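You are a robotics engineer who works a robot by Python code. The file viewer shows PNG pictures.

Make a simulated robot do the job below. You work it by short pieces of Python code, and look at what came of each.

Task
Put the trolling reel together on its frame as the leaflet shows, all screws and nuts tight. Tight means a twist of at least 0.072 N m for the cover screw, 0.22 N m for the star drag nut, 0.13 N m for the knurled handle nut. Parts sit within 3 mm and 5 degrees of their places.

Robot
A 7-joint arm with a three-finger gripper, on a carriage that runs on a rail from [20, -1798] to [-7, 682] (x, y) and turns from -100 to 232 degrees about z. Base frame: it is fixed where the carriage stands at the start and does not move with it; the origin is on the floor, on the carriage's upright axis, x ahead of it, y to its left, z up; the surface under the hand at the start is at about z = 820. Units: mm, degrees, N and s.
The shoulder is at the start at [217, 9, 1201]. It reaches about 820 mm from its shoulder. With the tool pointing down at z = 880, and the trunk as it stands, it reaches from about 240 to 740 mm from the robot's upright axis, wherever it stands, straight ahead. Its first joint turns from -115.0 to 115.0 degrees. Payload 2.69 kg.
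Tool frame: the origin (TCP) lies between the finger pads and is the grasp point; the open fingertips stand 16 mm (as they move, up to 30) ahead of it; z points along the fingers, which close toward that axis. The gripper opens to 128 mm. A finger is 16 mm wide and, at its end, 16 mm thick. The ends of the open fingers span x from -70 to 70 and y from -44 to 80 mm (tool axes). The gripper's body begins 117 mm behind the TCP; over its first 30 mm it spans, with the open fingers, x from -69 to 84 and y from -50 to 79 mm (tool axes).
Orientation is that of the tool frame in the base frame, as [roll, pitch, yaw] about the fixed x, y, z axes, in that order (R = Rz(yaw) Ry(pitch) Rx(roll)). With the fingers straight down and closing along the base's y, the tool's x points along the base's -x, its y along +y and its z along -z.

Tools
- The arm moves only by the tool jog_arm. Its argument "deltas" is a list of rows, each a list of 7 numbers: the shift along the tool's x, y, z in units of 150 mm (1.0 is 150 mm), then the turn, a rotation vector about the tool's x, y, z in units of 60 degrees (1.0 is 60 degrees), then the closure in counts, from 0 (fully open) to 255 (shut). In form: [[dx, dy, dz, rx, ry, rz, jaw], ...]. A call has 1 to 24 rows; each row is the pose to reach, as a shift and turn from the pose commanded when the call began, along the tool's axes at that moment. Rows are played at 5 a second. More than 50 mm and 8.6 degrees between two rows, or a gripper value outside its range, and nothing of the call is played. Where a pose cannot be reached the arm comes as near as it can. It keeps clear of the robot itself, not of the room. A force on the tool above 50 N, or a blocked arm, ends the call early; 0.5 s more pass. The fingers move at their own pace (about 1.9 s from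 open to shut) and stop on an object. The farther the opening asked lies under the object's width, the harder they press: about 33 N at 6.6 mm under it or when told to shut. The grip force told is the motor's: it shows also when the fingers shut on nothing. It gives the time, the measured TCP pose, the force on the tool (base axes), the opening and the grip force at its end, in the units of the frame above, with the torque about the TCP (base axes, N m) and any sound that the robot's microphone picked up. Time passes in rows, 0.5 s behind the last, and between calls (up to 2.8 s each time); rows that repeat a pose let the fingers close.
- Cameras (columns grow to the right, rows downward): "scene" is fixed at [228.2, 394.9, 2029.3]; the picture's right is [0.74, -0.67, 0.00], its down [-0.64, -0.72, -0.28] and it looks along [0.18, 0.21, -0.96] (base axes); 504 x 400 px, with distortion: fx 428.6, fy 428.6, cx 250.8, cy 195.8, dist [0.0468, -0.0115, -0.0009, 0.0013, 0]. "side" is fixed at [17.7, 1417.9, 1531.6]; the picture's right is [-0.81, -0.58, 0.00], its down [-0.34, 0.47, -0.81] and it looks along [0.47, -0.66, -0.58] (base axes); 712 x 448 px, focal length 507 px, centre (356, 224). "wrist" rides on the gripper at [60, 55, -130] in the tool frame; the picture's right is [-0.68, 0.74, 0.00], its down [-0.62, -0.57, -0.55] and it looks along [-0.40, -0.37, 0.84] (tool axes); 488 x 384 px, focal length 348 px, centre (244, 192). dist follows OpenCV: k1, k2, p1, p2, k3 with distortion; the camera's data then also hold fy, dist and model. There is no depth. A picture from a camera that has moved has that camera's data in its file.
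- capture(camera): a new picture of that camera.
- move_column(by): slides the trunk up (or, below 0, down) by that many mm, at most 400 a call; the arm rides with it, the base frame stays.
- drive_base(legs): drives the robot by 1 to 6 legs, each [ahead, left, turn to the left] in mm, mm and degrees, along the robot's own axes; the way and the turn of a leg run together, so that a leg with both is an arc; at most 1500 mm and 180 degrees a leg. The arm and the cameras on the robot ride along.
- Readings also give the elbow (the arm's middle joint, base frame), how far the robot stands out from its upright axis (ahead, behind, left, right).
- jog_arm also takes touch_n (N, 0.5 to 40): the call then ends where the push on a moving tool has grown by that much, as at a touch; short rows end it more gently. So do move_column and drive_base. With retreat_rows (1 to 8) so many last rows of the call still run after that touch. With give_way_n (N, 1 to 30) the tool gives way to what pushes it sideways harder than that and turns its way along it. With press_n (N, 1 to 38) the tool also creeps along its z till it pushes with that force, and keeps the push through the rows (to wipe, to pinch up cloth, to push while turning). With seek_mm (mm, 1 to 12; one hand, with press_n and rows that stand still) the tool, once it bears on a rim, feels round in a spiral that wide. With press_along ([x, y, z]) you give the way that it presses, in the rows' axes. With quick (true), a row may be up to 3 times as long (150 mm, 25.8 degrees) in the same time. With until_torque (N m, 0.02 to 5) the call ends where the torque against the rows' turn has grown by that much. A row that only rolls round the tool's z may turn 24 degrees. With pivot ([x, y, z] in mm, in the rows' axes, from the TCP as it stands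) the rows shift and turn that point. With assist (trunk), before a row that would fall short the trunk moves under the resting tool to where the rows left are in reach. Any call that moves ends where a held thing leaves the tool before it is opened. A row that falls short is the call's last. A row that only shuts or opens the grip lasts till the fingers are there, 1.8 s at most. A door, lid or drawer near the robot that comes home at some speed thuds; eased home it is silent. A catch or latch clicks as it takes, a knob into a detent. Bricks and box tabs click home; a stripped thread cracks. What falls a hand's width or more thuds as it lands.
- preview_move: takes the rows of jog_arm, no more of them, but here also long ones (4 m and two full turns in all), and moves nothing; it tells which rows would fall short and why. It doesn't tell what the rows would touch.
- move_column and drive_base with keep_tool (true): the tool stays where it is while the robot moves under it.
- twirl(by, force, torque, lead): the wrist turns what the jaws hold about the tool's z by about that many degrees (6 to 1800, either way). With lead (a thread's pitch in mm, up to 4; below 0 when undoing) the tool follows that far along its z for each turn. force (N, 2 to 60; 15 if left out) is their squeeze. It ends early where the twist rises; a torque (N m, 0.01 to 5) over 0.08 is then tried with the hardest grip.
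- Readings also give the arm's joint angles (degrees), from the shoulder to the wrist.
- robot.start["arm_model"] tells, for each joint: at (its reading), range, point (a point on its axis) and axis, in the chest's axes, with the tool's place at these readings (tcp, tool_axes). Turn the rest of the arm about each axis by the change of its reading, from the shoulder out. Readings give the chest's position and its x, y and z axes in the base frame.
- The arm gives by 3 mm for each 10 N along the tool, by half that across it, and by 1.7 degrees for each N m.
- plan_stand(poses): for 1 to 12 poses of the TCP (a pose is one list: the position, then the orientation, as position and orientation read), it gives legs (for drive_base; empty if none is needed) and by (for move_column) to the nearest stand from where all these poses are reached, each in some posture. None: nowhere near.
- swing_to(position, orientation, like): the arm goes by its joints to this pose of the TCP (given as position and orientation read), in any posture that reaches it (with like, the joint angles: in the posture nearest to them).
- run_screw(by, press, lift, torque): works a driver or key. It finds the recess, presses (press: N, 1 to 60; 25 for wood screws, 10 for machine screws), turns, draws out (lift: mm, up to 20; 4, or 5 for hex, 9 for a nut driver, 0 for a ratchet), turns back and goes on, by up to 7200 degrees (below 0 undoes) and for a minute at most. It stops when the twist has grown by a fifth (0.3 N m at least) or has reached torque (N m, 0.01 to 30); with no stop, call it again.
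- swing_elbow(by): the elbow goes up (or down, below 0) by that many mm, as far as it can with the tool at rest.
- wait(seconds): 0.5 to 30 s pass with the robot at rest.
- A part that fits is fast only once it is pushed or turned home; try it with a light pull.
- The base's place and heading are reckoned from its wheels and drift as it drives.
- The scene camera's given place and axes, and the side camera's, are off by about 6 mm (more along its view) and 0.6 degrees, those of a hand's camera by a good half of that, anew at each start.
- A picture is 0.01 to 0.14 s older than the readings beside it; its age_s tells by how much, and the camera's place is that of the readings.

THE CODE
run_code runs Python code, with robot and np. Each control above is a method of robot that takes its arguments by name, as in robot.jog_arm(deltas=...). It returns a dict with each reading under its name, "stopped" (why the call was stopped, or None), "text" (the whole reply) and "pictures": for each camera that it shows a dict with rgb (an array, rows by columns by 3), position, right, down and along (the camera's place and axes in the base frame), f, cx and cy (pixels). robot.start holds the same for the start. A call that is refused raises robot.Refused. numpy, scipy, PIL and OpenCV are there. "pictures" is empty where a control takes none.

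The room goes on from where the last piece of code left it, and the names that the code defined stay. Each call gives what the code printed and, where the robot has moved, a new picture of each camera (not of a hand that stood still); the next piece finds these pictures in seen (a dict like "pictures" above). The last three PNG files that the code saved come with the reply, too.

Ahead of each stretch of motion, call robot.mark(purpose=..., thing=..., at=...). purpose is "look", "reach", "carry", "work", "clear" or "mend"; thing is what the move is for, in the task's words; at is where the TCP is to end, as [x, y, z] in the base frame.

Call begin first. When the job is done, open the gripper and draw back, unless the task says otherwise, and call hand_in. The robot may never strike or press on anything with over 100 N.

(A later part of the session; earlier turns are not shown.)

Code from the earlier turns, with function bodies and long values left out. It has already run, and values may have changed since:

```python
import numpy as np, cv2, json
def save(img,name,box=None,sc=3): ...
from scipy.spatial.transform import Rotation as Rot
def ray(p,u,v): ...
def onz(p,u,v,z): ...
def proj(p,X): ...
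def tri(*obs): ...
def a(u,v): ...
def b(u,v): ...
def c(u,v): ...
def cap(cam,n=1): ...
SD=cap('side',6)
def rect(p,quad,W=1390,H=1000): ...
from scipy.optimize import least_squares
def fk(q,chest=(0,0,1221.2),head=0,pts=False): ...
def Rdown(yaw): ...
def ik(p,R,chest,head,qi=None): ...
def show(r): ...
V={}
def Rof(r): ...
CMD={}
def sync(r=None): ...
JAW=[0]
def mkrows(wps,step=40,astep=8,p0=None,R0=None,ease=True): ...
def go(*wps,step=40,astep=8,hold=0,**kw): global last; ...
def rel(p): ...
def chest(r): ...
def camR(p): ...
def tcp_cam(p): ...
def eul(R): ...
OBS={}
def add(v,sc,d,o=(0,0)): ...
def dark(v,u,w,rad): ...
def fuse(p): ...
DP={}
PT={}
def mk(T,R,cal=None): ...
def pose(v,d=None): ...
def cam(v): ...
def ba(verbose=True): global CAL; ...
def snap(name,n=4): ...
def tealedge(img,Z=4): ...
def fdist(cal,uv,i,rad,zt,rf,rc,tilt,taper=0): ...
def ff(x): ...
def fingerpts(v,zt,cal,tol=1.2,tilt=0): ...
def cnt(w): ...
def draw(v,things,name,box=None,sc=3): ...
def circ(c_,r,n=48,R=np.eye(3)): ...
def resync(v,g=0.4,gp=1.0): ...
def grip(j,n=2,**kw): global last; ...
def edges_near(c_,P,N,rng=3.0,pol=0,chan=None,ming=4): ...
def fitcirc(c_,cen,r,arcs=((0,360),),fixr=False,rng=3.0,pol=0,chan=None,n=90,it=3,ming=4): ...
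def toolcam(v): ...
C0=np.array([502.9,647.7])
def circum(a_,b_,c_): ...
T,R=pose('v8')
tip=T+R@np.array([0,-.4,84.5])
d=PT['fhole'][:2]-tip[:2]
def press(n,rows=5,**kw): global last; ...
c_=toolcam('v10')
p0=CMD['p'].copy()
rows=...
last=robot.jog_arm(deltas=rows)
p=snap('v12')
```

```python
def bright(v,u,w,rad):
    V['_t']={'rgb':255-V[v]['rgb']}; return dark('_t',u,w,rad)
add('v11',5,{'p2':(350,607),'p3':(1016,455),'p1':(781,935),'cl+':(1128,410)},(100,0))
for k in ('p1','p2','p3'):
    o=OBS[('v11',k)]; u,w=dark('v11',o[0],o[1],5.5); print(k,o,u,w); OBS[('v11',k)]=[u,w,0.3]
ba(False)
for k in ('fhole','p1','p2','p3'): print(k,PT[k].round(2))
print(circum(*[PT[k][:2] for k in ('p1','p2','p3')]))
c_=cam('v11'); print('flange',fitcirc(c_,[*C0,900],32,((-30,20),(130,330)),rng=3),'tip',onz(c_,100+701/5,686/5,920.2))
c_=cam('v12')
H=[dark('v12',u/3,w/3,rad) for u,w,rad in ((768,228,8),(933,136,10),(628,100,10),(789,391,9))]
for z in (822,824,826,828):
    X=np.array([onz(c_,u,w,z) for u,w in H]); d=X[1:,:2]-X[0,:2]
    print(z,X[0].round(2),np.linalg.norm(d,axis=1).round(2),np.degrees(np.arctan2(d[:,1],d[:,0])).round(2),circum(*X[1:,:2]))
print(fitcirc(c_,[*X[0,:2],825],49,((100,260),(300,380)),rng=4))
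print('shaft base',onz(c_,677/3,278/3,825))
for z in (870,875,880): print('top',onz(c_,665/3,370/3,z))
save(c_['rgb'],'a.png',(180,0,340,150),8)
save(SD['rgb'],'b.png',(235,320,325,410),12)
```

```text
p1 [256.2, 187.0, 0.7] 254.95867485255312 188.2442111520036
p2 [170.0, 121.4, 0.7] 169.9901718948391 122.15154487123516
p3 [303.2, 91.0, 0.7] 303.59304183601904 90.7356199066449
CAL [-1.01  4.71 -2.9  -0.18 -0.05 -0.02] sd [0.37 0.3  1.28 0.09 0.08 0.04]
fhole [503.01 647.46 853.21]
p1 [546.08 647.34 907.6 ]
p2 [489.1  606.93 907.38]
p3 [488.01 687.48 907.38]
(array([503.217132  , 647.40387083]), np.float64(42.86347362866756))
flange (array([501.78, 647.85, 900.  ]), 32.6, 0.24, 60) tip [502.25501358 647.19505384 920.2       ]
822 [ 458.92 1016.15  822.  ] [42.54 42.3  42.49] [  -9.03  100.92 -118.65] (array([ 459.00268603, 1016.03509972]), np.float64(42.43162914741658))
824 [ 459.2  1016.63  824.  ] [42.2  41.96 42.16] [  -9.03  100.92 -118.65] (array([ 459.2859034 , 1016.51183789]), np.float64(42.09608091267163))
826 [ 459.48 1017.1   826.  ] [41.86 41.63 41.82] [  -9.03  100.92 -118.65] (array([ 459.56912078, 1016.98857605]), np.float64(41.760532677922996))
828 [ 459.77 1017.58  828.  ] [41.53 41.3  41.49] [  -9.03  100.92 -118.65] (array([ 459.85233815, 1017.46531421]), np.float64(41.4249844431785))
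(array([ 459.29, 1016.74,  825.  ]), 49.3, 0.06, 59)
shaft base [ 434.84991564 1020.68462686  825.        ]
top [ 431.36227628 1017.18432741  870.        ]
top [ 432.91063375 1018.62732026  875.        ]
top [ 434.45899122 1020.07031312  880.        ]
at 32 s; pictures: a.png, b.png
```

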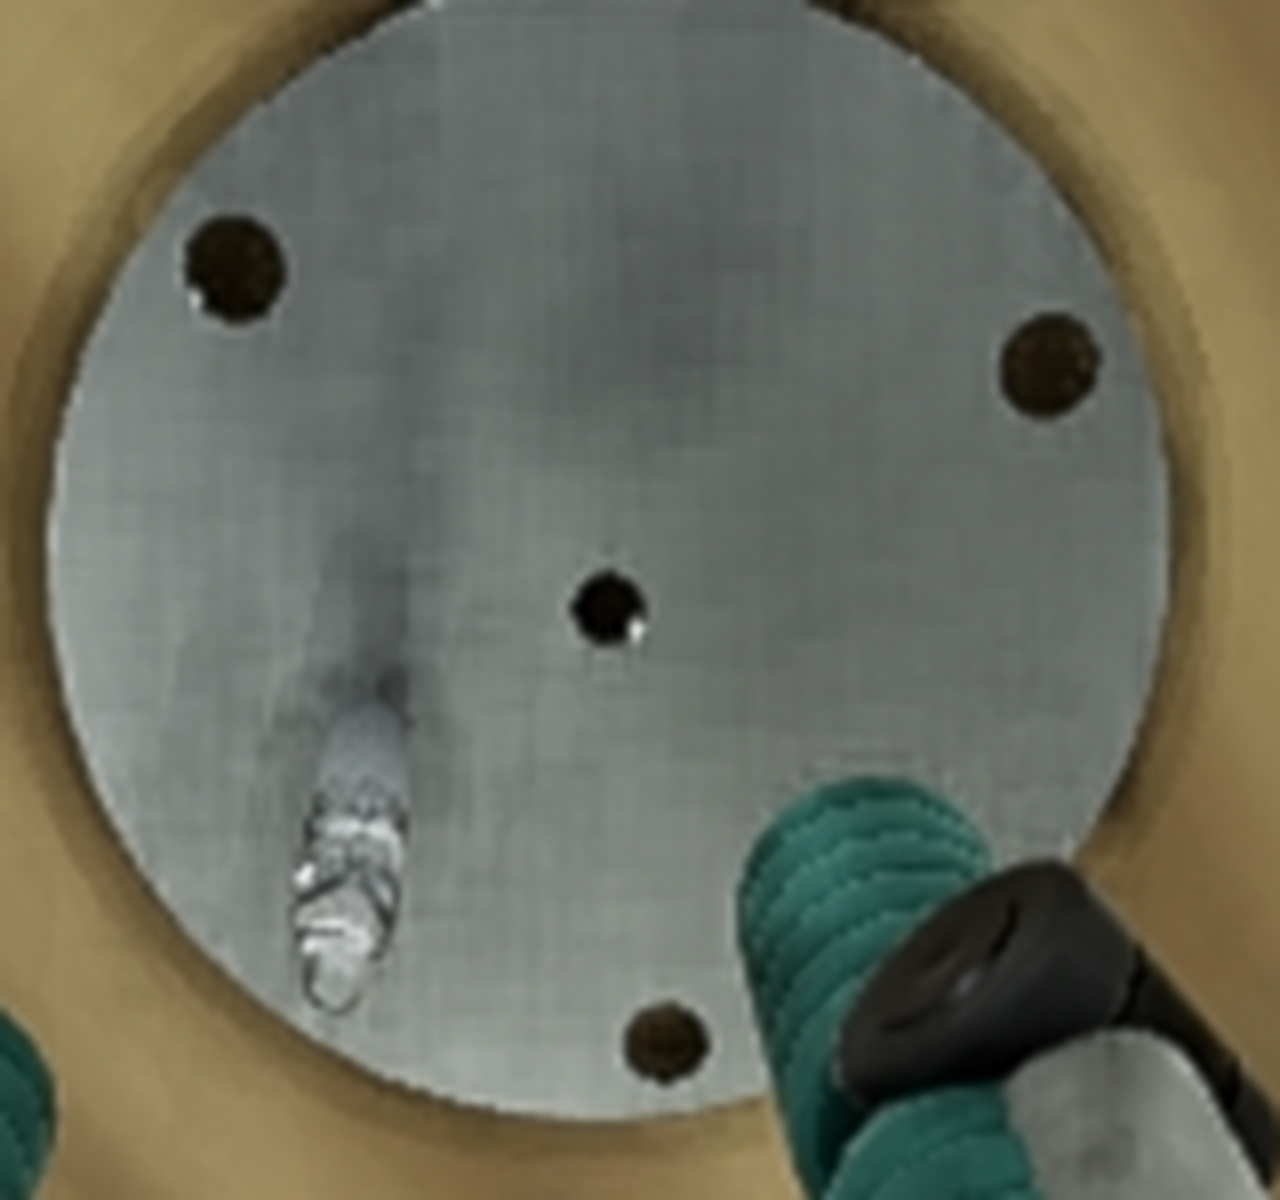

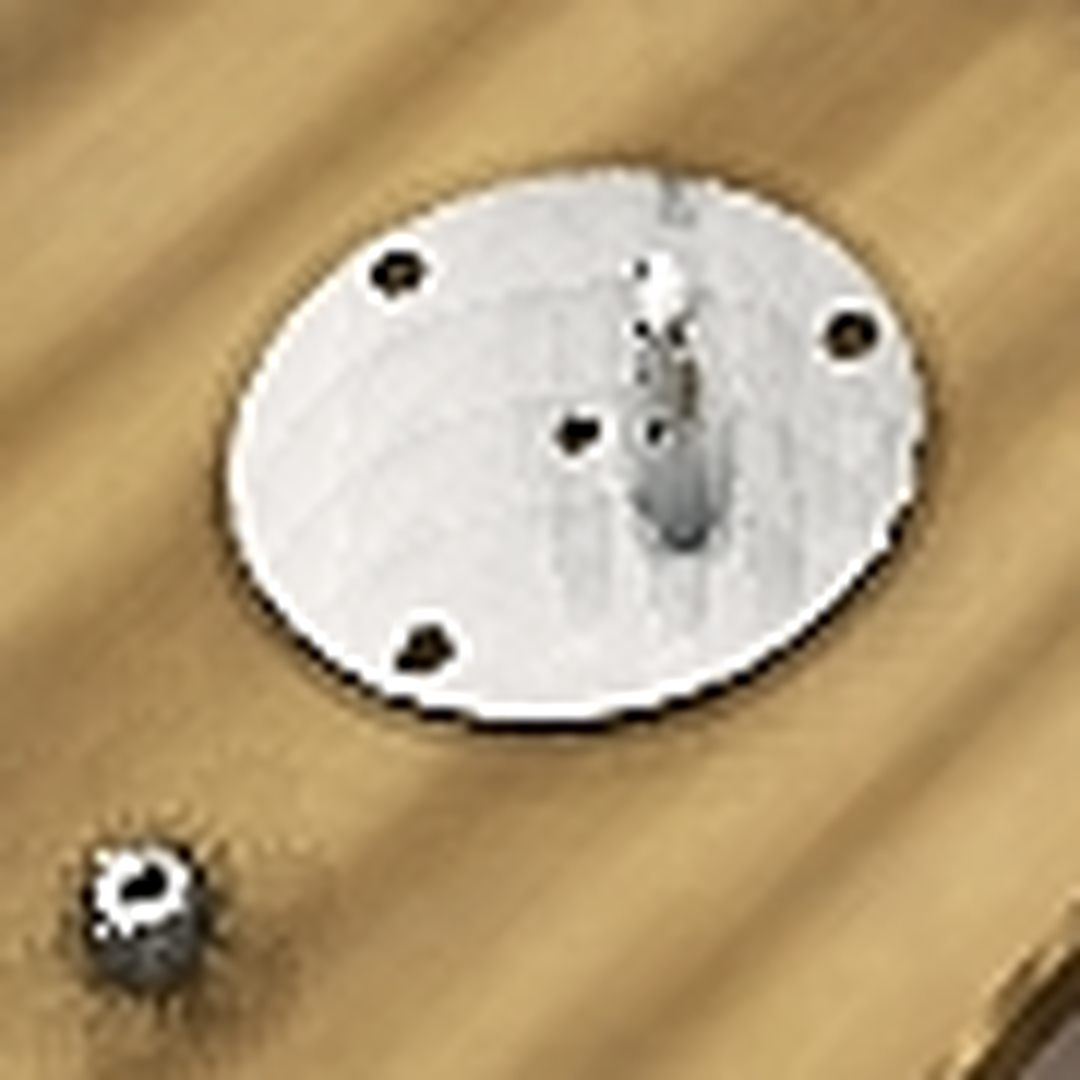

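```python
resync('v12',0.5)
S0=np.array([434.8,1020.5])
go(([*S0,915],95,190),([*S0,869],95,208),step=20)
p=snap('v13'); c_=cam('v13')
PC=np.array([459.2,1016.6,824]); 
def plate_pts(c0,ang,r=42.1): return [c0]+[c0+r*np.array([np.cos(np.radians(ang+d)),np.sin(np.radians(ang+d)),0]) for d in (0,110,-110)]
draw('v13',[np.array(plate_pts(PC,-9)),circ(PC,49.3),np.array([[*S0,z] for z in range(824,881,4)])],'a.png',(100,0,400,260),4.5)
```

```text
{'stopped': None, 'time_s': 33.8, 'position': [435.2, 1018.5, 868.8], 'orientation': [179.7, -0.2, 95.0], 'wrist_force': [0.0, 0.0, -0.2], 'torque': [0.02, -0.02, 0.04], 'gripper_width': 23.8, 'grasp_force': 0.4, 'joint angles': [-30.2, 15.1, 37.3, 113.2, -8.6, 34.0, 111.2]}
    ["joints allow a turn about the tool's z of: [70.0, -300.0]"]
v13 cam-tcp [ 435.71 1020.07  869.21] [179.85  -0.05  95.12] | fk [ 434.7  1019.51  868.7 ] [179.87  -0.12  95.01] | cmd [ 434.8 1020.5  869. ] [180.   0.  95.]
   fused [ 435.2  1019.36  868.9 ] [179.81  -0.12  95.04] w 23.8
at 34 s; pictures: scene, wrist, side, a.png
```

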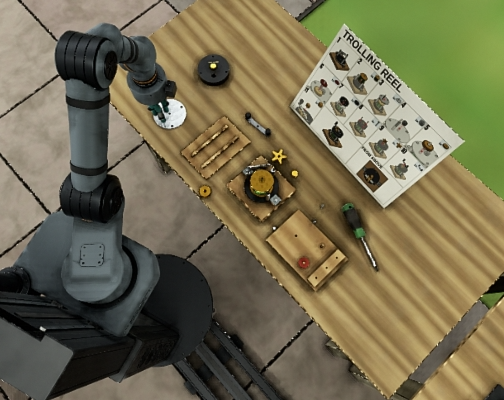

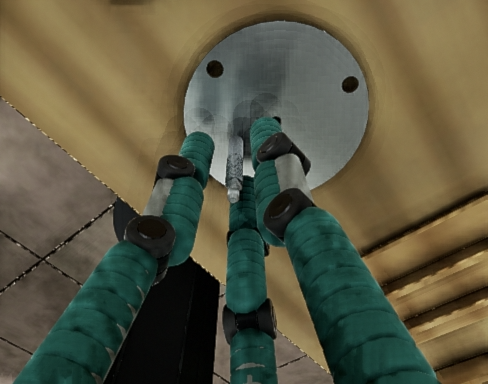

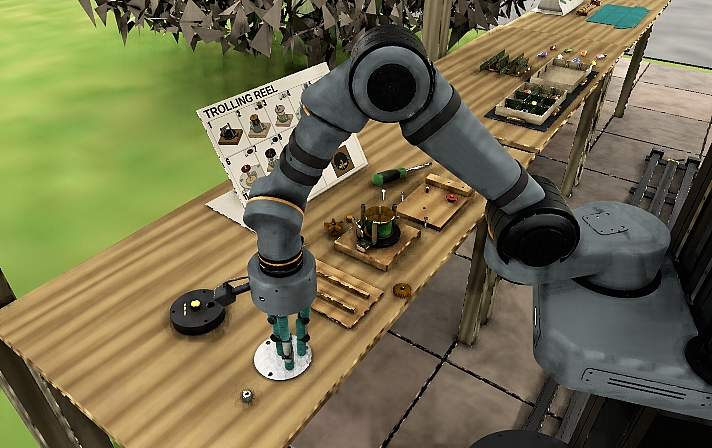

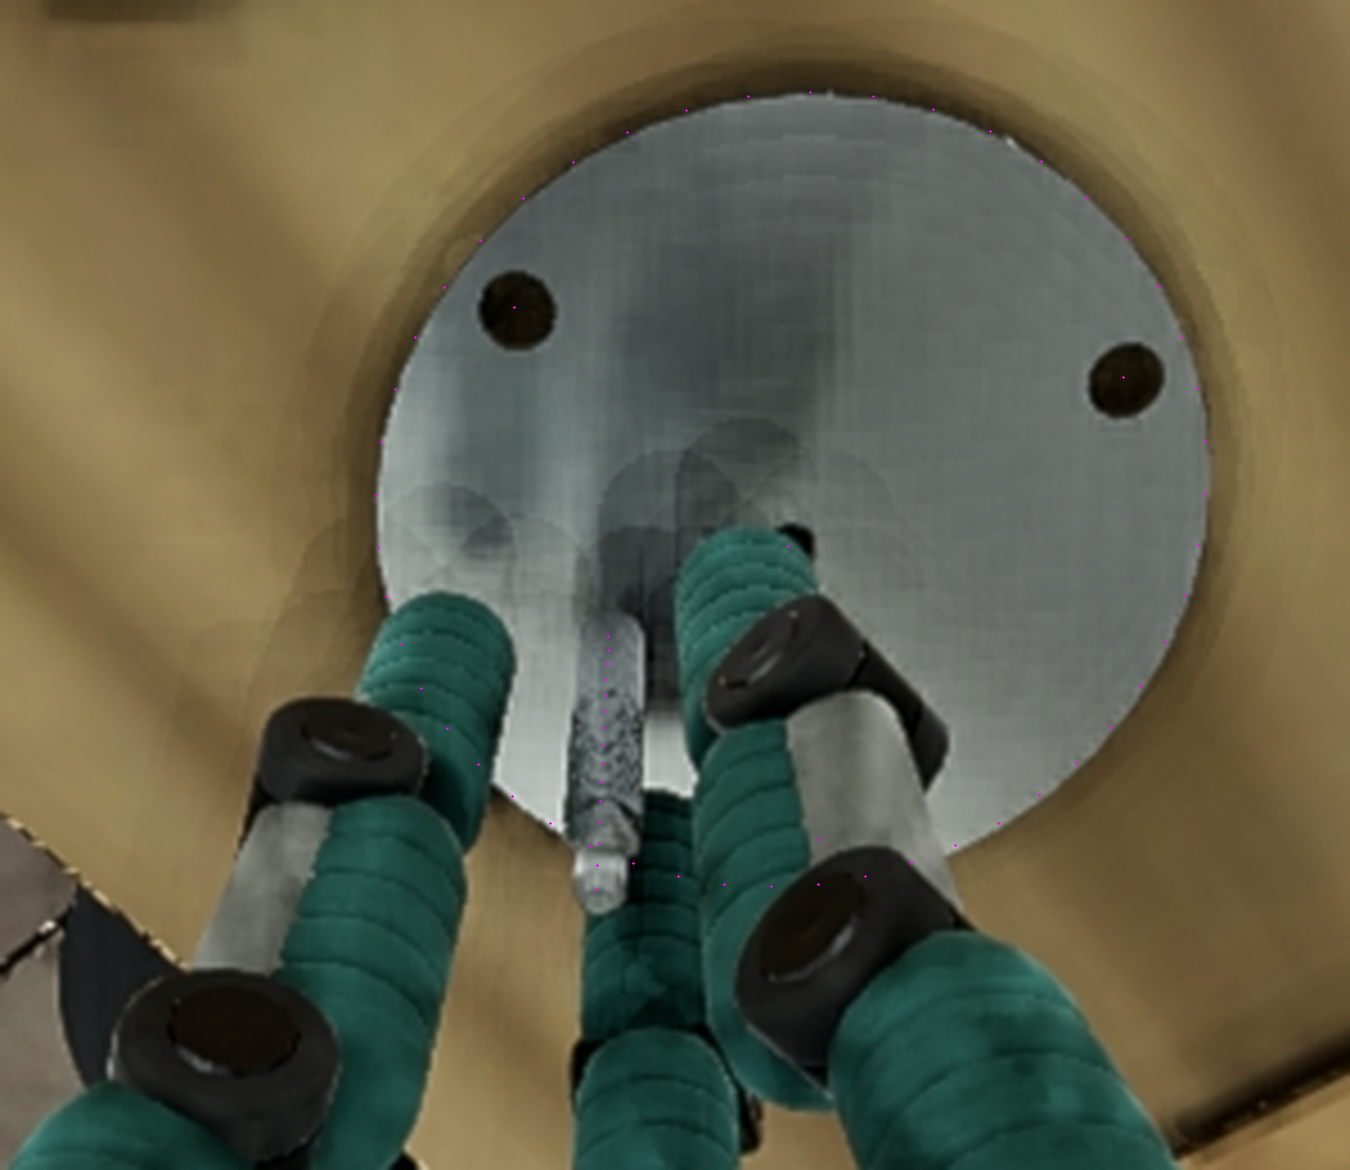

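```python
grip(255,2)
p=snap('v14')
robot.mark(purpose='carry',thing='plate',at=[478.3,647.5,951])
CMD['p']=(CMD['p']+p['F'][0])/2
go(([435,1019,900],95),([442,960,965],97),([472,700,985],103),([478.3,647.5,978],104))
p=snap('v15')
draw('v15',[np.array([PT[k] for k in ('p1','p2','p3')]),[[*C0,920]]],'a.png',(100,0,400,260),4.5)
```

```text
{'stopped': None, 'time_s': 34.9, 'position': [435.4, 1018.7, 868.4], 'orientation': [179.7, -0.1, 95.0], 'wrist_force': [0.2, 0.2, 0.4], 'torque': [-0.02, 0.02, 0.0], 'gripper_width': 7.4, 'grasp_force': 33.0, 'joint angles': [-30.2, 15.1, 37.3, 113.1, -8.7, 34.0, 111.3]}
    ['mean force: [-0.04, 0.0, 0.11]', "joints allow a turn about the tool's z of: [70.0, -300.0]"]
v14 cam-tcp [ 435.94 1020.27  868.84] [179.83   0.01  95.1 ] | fk [ 435.6  1019.88  868.95] [179.76  -0.13  95.  ] | cmd [ 434.8 1020.5  869. ] [180.   0.  95.]
   fused [ 435.65 1019.61  868.73] [179.76  -0.08  95.04] w 7.4
{'stopped': None, 'time_s': 37.8, 'position': [479.1, 645.6, 977.6], 'orientation': [179.9, 0.1, 103.6], 'wrist_force': [0.4, -0.3, 0.0], 'torque': [0.01, 0.05, 0.0], 'gripper_width': 7.6, 'grasp_force': 33.1, 'joint angles': [11.8, 23.3, 12.4, 123.2, -13.6, 51.6, 47.6]}
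    ["joints allow a turn about the tool's z of: [130.0, -240.0]"]
v15 cam-tcp [479.98 645.85 978.05] [179.98   0.16 103.69] | fk [479.3  646.8  978.05] [179.9    0.07 103.61] | cmd [478.3 647.5 978. ] [180.   0. 104.]
   fused [479.46 646.08 977.9 ] [179.93   0.11 103.63] w 7.6
at 38 s; pictures: scene, wrist, side, a.png
```

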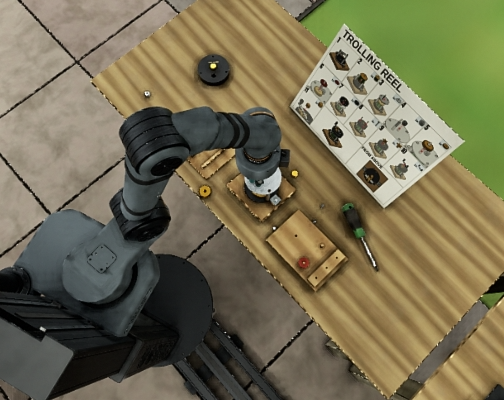

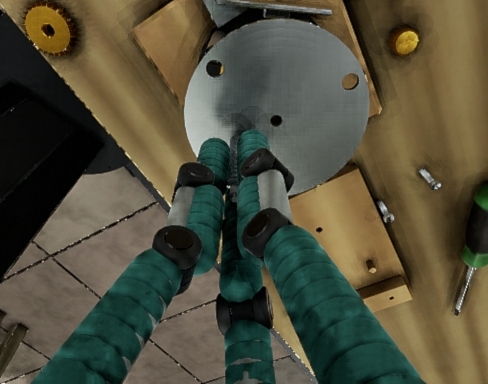

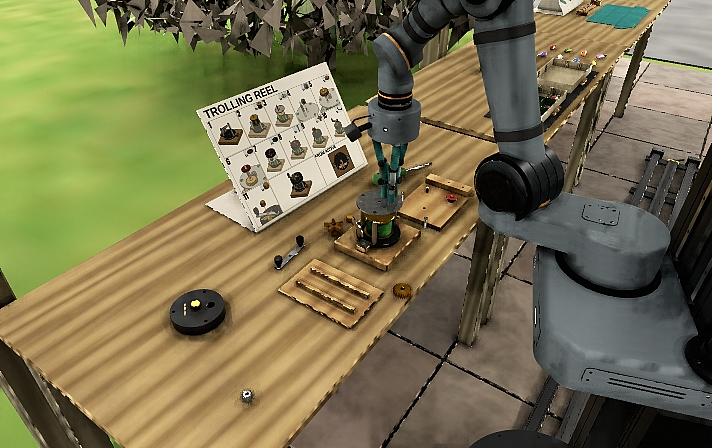

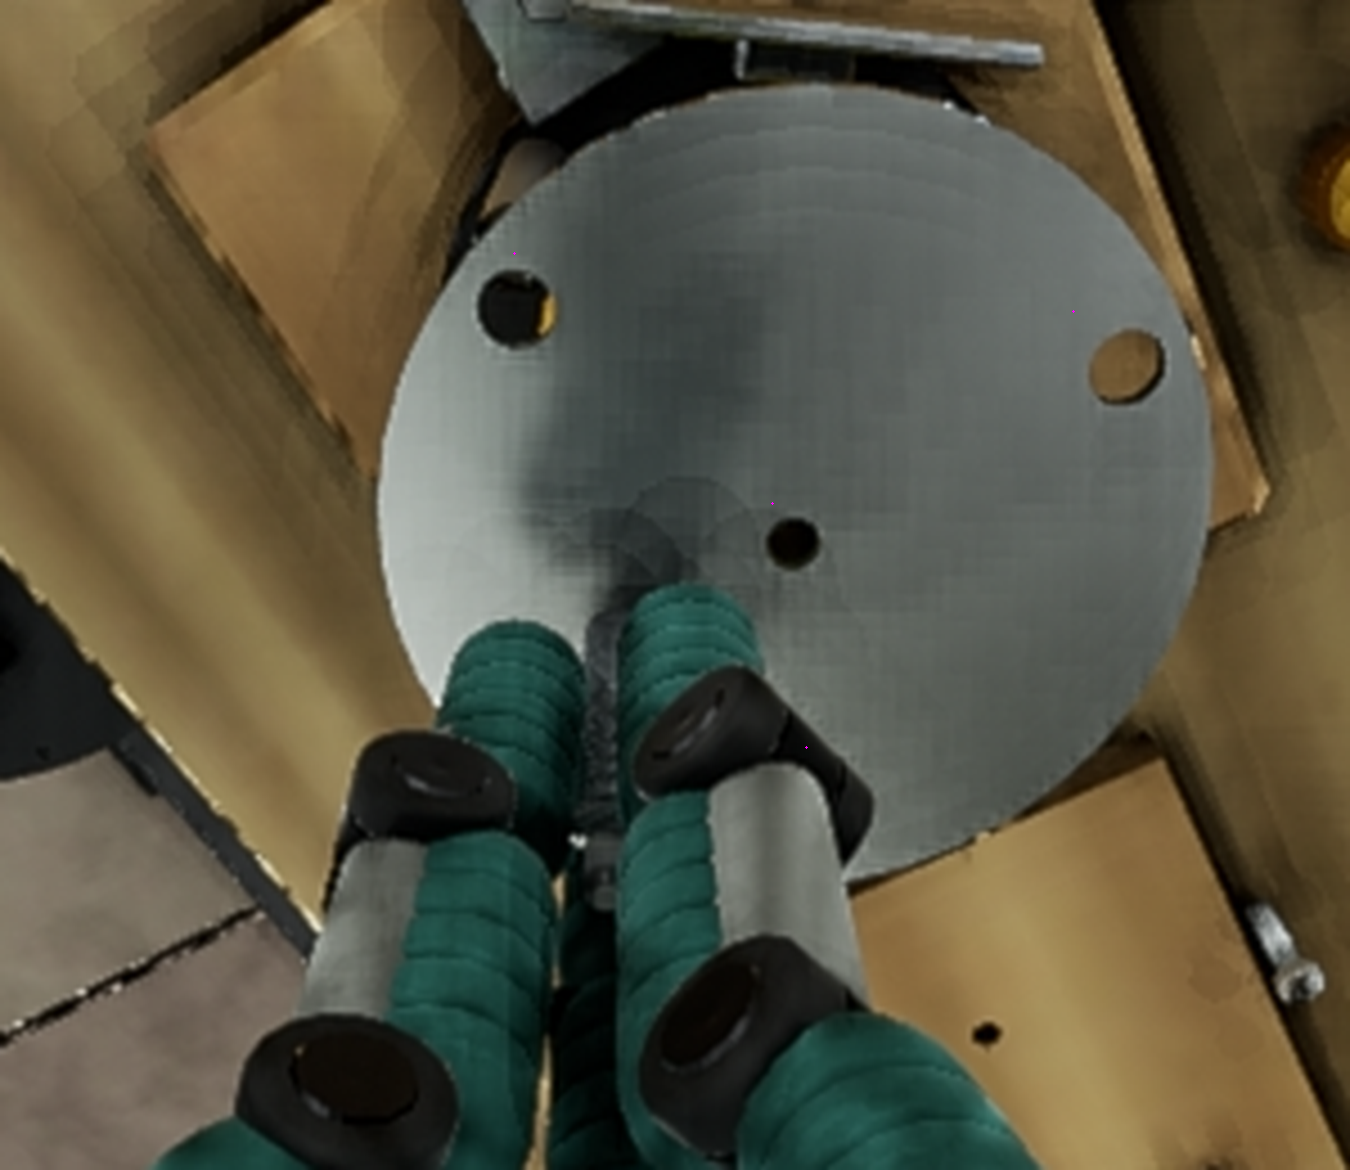

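```python
def autoobs(v,spec):
    c_=cam(v)
    for k,rad in spec.items():
        u,w=proj(c_,PT[k]); u2,w2=dark(v,u,w,rad); OBS[(v,k)]=[u2,w2,0.3]; print(k,round(u2-u,2),round(w2-w,2),end='; ')
    print()
autoobs('v15',{'bhole':6,'h3':4})
add('v15',1,{'tip':(456.5,315)})
add('v15',4.5,{'sC':(1303,983)},(100,0))
ba(False); print(pose('v15')[0],DP['v15'].round(2))
def fitmodel(c_,circles,T0,R0,prior=(3,3,1.5,2,2,3),it=3,rng=3):
    """circles: (centre(local),r,arcs,n); returns pose of the local frame"""
    x=np.zeros(6)
    def tf(x): return T0+x[:3],Rot.from_rotvec(np.radians(x[3:])).as_matrix()@R0
    for k in range(it):
        T,R=tf(x); data=[]
        for cen,r,arcs,n,*o in circles:
            th=np.radians(np.concatenate([np.linspace(a_,b_,max(4,int(n*(b_-a_)/360)),endpoint=False) for a_,b_ in arcs]))
            N=np.stack([np.cos(th),np.sin(th),0*th],1); Tn=np.stack([-np.sin(th),np.cos(th),0*th],1); L=np.array(cen)+r*N
            E,keep,ns=edges_near(c_,T+L@R.T,(N@R.T,Tn@R.T),rng if k==0 else 1.5,*(o or [0]))
            if len(E): data.append((L[keep],E,ns))
        def f(x):
            T,R=tf(x); return np.concatenate([((np.atleast_2d(proj(c_,T+L@R.T))-E)*ns).sum(1)/0.4 for L,E,ns in data]+[x/np.array(prior)])
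        q=least_squares(f,x,loss='cauchy',f_scale=1); x=q.x
    print('  fit',x.round(2),'sd',np.sqrt(np.diag(np.linalg.inv(q.jac.T@q.jac))).round(2),'med',(np.median(np.abs(q.fun[:-6]))*.4).round(2))
    return tf(x)
def Rz(a_): return Rot.from_euler('z',a_,degrees=True).as_matrix()
HP=plate_pts(np.zeros(3),0)
c_=cam('v13'); print([fitcirc(c_,PC+Rz(-9)@HP[i],3.8)[:2] for i in (1,2)])
PLM=[((0,0,0),49.2,((-55,150),),100),(HP[0],2.9,((0,360),),16),(HP[1],3.8,((0,360),),16),(HP[2],3.8,((0,360),),16)]
T,R=fitmodel(c_,[PLM[0]]+PLM[2:],PC,Rz(-9)); print('table',T,eul(R))
Th,Rh=pose('v15'); c_=cam('v15')
T,R=fitmodel(c_,PLM,Th+[24.5,0,-44.8],Rz(0)); print('hand',T,eul(R),'rel',T-Th)
PLH=(Rh.T@(T-Th),Rh.T@R)
```

```text
bhole 0.15 0.26; h3 0.26 0.67; 
CAL [-1.14  4.75 -2.86 -0.17 -0.09 -0.04] sd [0.35 0.29 1.26 0.09 0.06 0.04]
[479.43684842 646.07726559 977.76602156] [-0.02 -0.   -0.13  0.03  0.01 -0.  ]
[(array([ 500.71, 1009.48,  824.  ]), 4.22), (array([ 451.07, 1057.37,  824.  ]), 4.23)]
  fit [ 0.07 -0.24  1.14  0.07  0.52  0.53] sd [0.05 0.05 0.36 0.32 0.68 0.16] med 0.12
table [ 459.27041677 1016.35826574  825.13542582] [-0.01  0.53 -8.47]
  fit [ 0.34  1.21  0.89 -1.08  0.52  0.86] sd [0.06 0.06 0.39 0.52 0.72 0.18] med 0.25
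hand [504.27953356 647.28819978 933.85590905] [-1.08  0.53  0.85] rel [ 24.84268515   1.21093419 -43.91011252]
at 38 s; pictures: none, as the robot has not moved
```

```python
c_=cam('v12'); print([fitcirc(c_,PC+Rz(-9)@HP[i],4.2 if i else 3,rng=2,pol=1)[:2] for i in range(4)])
c_=cam('v13'); print(fitcirc(c_,PC,49.2,((-55,150),)))
PLM=[((0,0,0),49.4,((-55,150),),100),(HP[0],3.15,((0,360),),16),(HP[1],4.22,((0,360),),20),(HP[2],4.22,((0,360),),20)]
T,R=fitmodel(c_,[PLM[0]]+PLM[2:],PC,Rz(-9),rng=2); print('table',T,eul(R))
c_=cam('v14'); T,R=fitmodel(c_,PLM,PC,Rz(-9),rng=3); print('grip',T,eul(R), T-pose('v14')[0])
c_=cam('v15')
T,R=fitmodel(c_,PLM,Th+[24.7,1.2,-44.8],Rz(0.5),rng=2); print('hand',T,eul(R),'rel',T-Th)
draw('v15',[circ(T+R@np.array(cc[0]),cc[1],cc[3],R) for cc in PLM],'a.png',(170,0,390,200),6)
for k in ('fhole','p1','p2','p3'): print(k,PT[k].round(2))
```

```text
[(array([ 459.13, 1016.53,  824.  ]), 3.12), (array([ 500.79, 1010.02,  824.  ]), 4.19), (array([ 451.04, 1057.83,  824.  ]), 4.17), (array([438.89, 979.7 , 824.  ]), 4.12)]
(array([ 459.09, 1016.02,  824.  ]), 49.45, 0.07, 51)
  fit [-0.06 -0.53  0.22  0.04  0.35 -0.03] sd [0.04 0.05 0.31 0.3  0.57 0.11] med 0.12
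table [ 459.1431865  1016.06871237  824.22076708] [-0.02  0.35 -9.03]
  fit [ 1.07 -0.25  0.22  0.02  0.01  0.21] sd [0.04 0.05 0.21 0.29 0.38 0.1 ] med 0.11
grip [ 460.27390877 1016.34892182  824.22303268] [ 0.02  0.01 -8.79] [ 24.62790571  -3.26603277 -44.5099303 ]
  fit [ 0.08 -0.34  0.56 -0.64  0.99  0.  ] sd [0.05 0.06 0.25 0.43 0.48 0.12] med 0.14
hand [504.22049709 646.94034515 933.52843898] [-0.63  1.    0.5 ] rel [ 24.78364868   0.86307957 -44.23758258]
fhole [502.99 647.37 853.23]
p1 [546.07 647.29 907.6 ]
p2 [489.09 606.91 907.45]
p3 [488.02 687.42 907.39]
at 38 s; pictures: a.png
```

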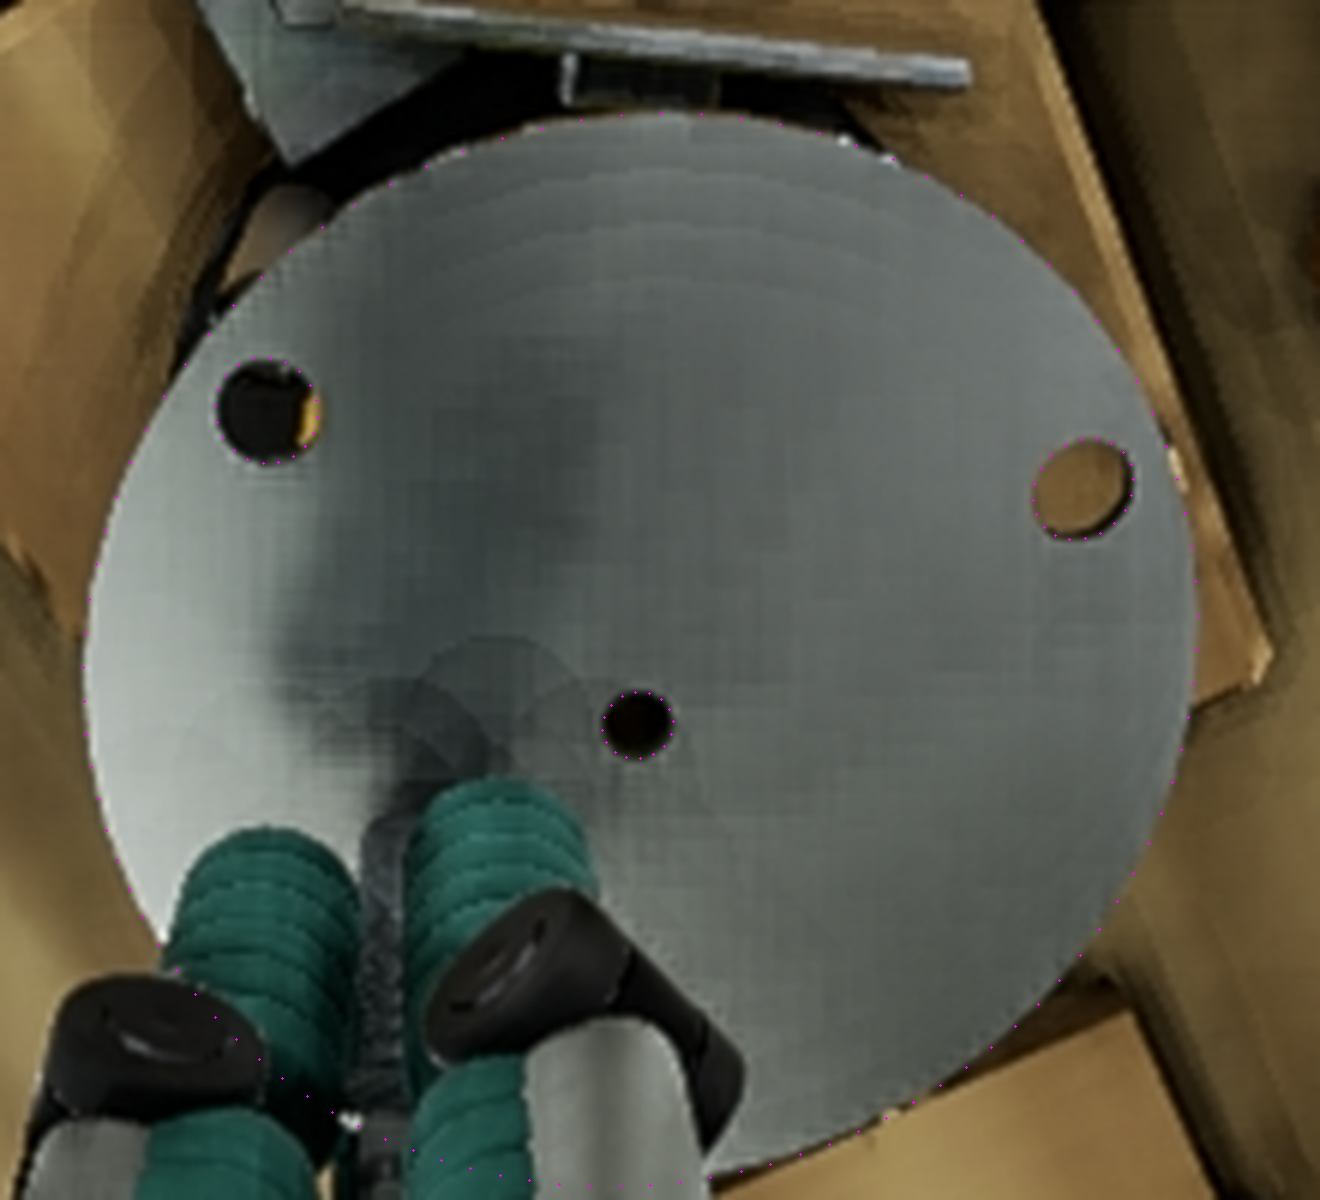

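```python
PLH=(Rh.T@(T-Th),Rh.T@R)
C0=np.array([502.9,647.4])
p0=CMD['p'].copy(); d=C0+[-0.2,0]-T[:2]
go((p0+[*d,-8],CMD['R']),step=4)
p=snap('v16'); autoobs('v16',{'bhole':6,'h3':4}); ba(False)
Th,Rh=pose('v16'); print(Th, Th+Rh@PLH[0], eul(Rh@PLH[1]))
```

```text
{'stopped': None, 'time_s': 38.8, 'position': [476.9, 647.9, 970.2], 'orientation': [179.8, 0.2, 103.6], 'wrist_force': [1.2, -0.4, -0.5], 'torque': [0.01, -0.01, 0.02], 'gripper_width': 7.6, 'grasp_force': 33.2, 'joint angles': [11.4, 23.8, 12.9, 124.8, -13.0, 49.0, 48.4]}
    ["joints allow a turn about the tool's z of: [130.0, -240.0]"]
v16 cam-tcp [476.84 648.46 969.95] [179.75   0.18 103.62] | fk [476.46 647.54 970.41] [179.86   0.2  103.57] | cmd [476.78 647.96 970.  ] [180.   0. 104.]
   fused [476.73 647.97 970.19] [179.8    0.19 103.6 ] w 7.6
bhole -0.07 -0.53; h3 -0.11 -0.67; 
CAL [-1.08  4.73 -2.82 -0.18 -0.07 -0.03] sd [0.33 0.29 1.25 0.09 0.06 0.04]
[476.66240067 647.82591847 970.36428189] [501.55700756 648.58974188 926.1872179 ] [-0.74  0.86  0.45]
at 39 s; pictures: scene, wrist, side
```

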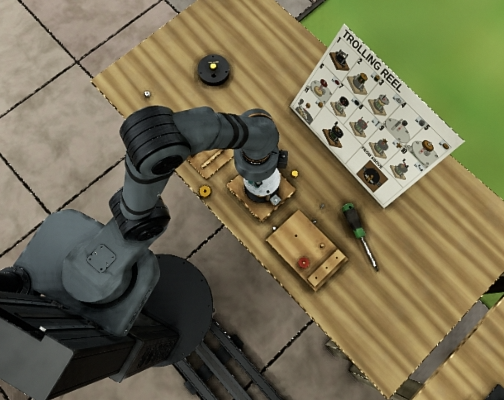

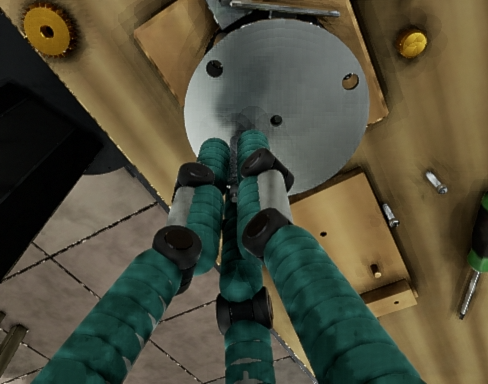

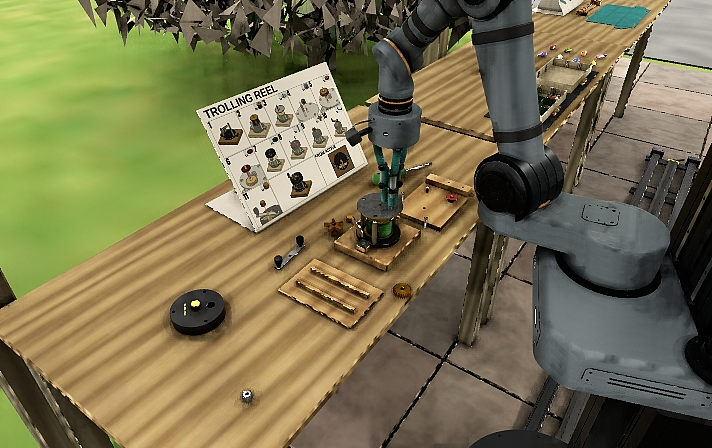

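```python
go(([478.0,646.7,968.5],104),([478.0,646.7,946],104),step=2,touch_n=4)
p=snap('v17'); Th,Rh=pose('v17'); print(Th+Rh@PLH[0])
draw('v17',[np.array([PT[k] for k in ('p1','p2','p3')]),[[*C0,920]]],'a.png',(170,0,390,200),6)
```

```text
{'stopped': "stopped in row 13: the force on the tool changed by as much as was asked; the commanded pose now lies on the row's line, as far along as the tool got", 'time_s': 41.8, 'position': [477.3, 645.7, 952.6], 'orientation': [180.0, 0.1, 104.0], 'wrist_force': [-0.4, 0.0, 0.1], 'torque': [0.01, -0.01, 0.0], 'gripper_width': 7.6, 'grasp_force': 32.9, 'joint angles': [11.2, 24.3, 15.7, 126.1, -11.6, 44.2, 49.0]}
    ["joints allow a turn about the tool's z of: [130.0, -240.0]", "stopped in row 13: the force on the tool changed by as much as was asked; the commanded pose now lies on the row's line, as far along as the tool got"]
v17 cam-tcp [477.88 645.46 952.9 ] [179.83   0.25 104.1 ] | fk [477.55 646.41 952.49] [179.88   0.15 104.  ] | cmd [477.3 645.7 952.6] [180.    0.1 104. ]
   fused [477.57 645.85 952.66] [179.91   0.17 104.04] w 7.6
[502.3823986  646.83320205 908.4409561 ]
at 42 s; pictures: scene, wrist, side, a.png
```

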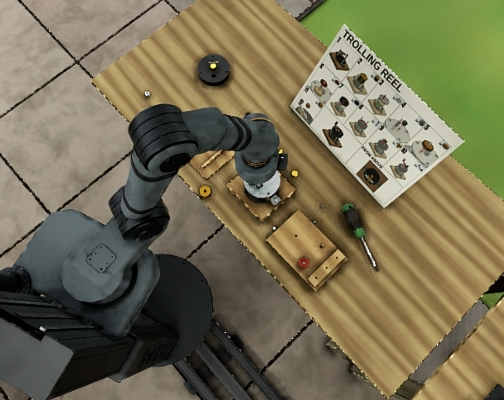

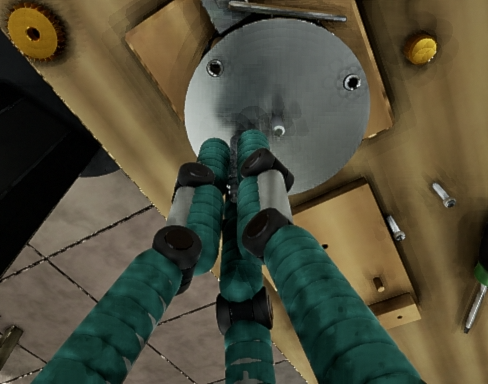

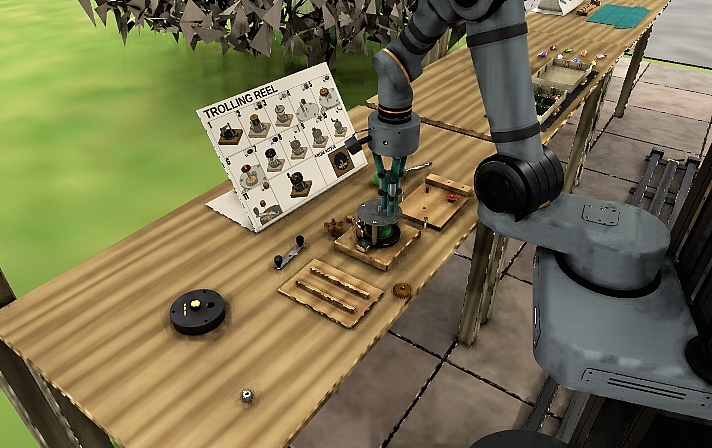

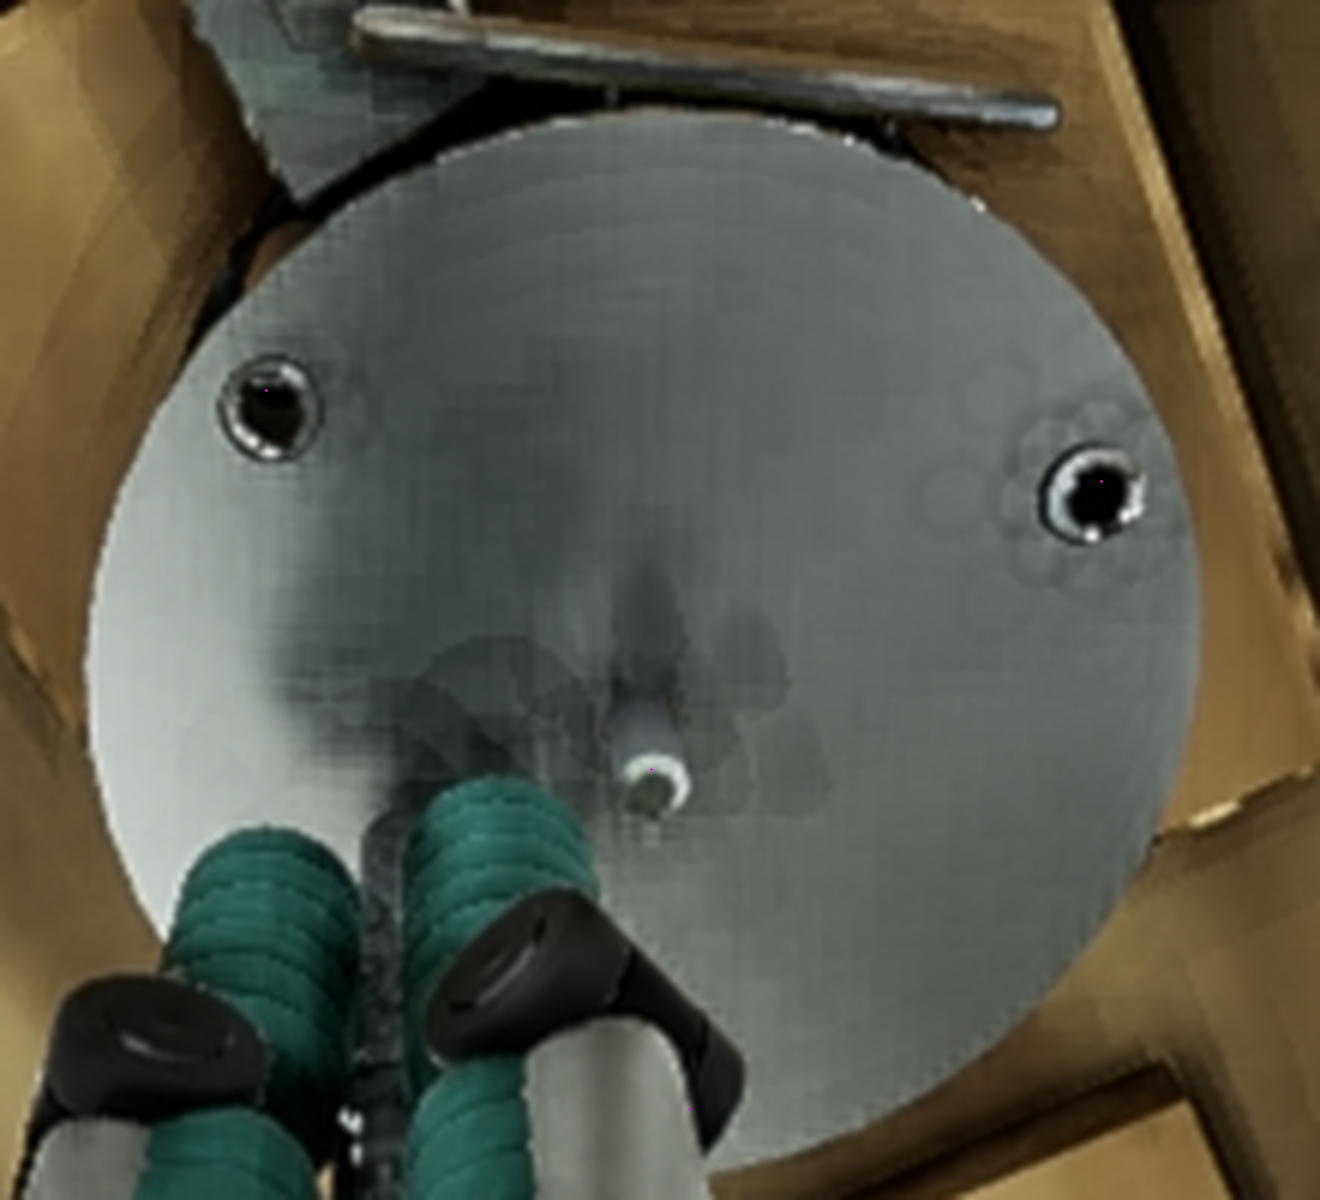

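```python
robot.mark(purpose='work',thing='plate',at=[477.8,646.5,951])
press(12,7)
p=snap('v18'); autoobs('v18',{'bhole':6}); Th,Rh=pose('v18'); print(Th+Rh@PLH[0])
T,R=fitmodel(cam('v18'),PLM[:1]+PLM[2:],np.array([*C0,907]),Rz(0.5),rng=2); print(T,eul(R))
draw('v18',[np.array([PT[k] for k in ('p1','p2','p3')]),[[*C0,920]]],'a.png',(170,0,390,200),6)
save(cap('side',3)['rgb'],'b.png',(330,170,430,280),9)
```

```text
{'stopped': None, 'time_s': 43.4, 'position': [477.1, 645.7, 952.5], 'orientation': [179.7, 0.1, 104.1], 'wrist_force': [-0.5, 0.1, 11.0], 'torque': [0.02, -0.05, -0.01], 'gripper_width': 7.6, 'grasp_force': 33.3, 'joint angles': [11.1, 24.4, 15.7, 126.3, -11.4, 43.8, 49.0]}
    ['mean force: [-0.23, 0.35, 9.63]', "joints allow a turn about the tool's z of: [130.0, -240.0]"]
v18 cam-tcp [478.68 646.44 951.84] [179.71   0.21 104.06] | fk [476.29 646.4  950.29] [179.74   0.18 104.04] | cmd [477.1 645.7 952.5] [179.7   0.1 104.1]
   fused [477.36 646.18 951.54] [179.72   0.16 104.07] w 7.6
bhole 0.44 -0.42; 
[502.30338664 647.21458793 907.40305764]
  fit [-0.33 -0.2   0.37 -0.58  0.11  0.43] sd [0.06 0.06 0.4  0.48 0.77 0.21] med 0.27
[502.57260021 647.20112638 907.36629732] [-0.57  0.12  0.93]
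at 43 s; pictures: scene, wrist, side, a.png, b.png
```

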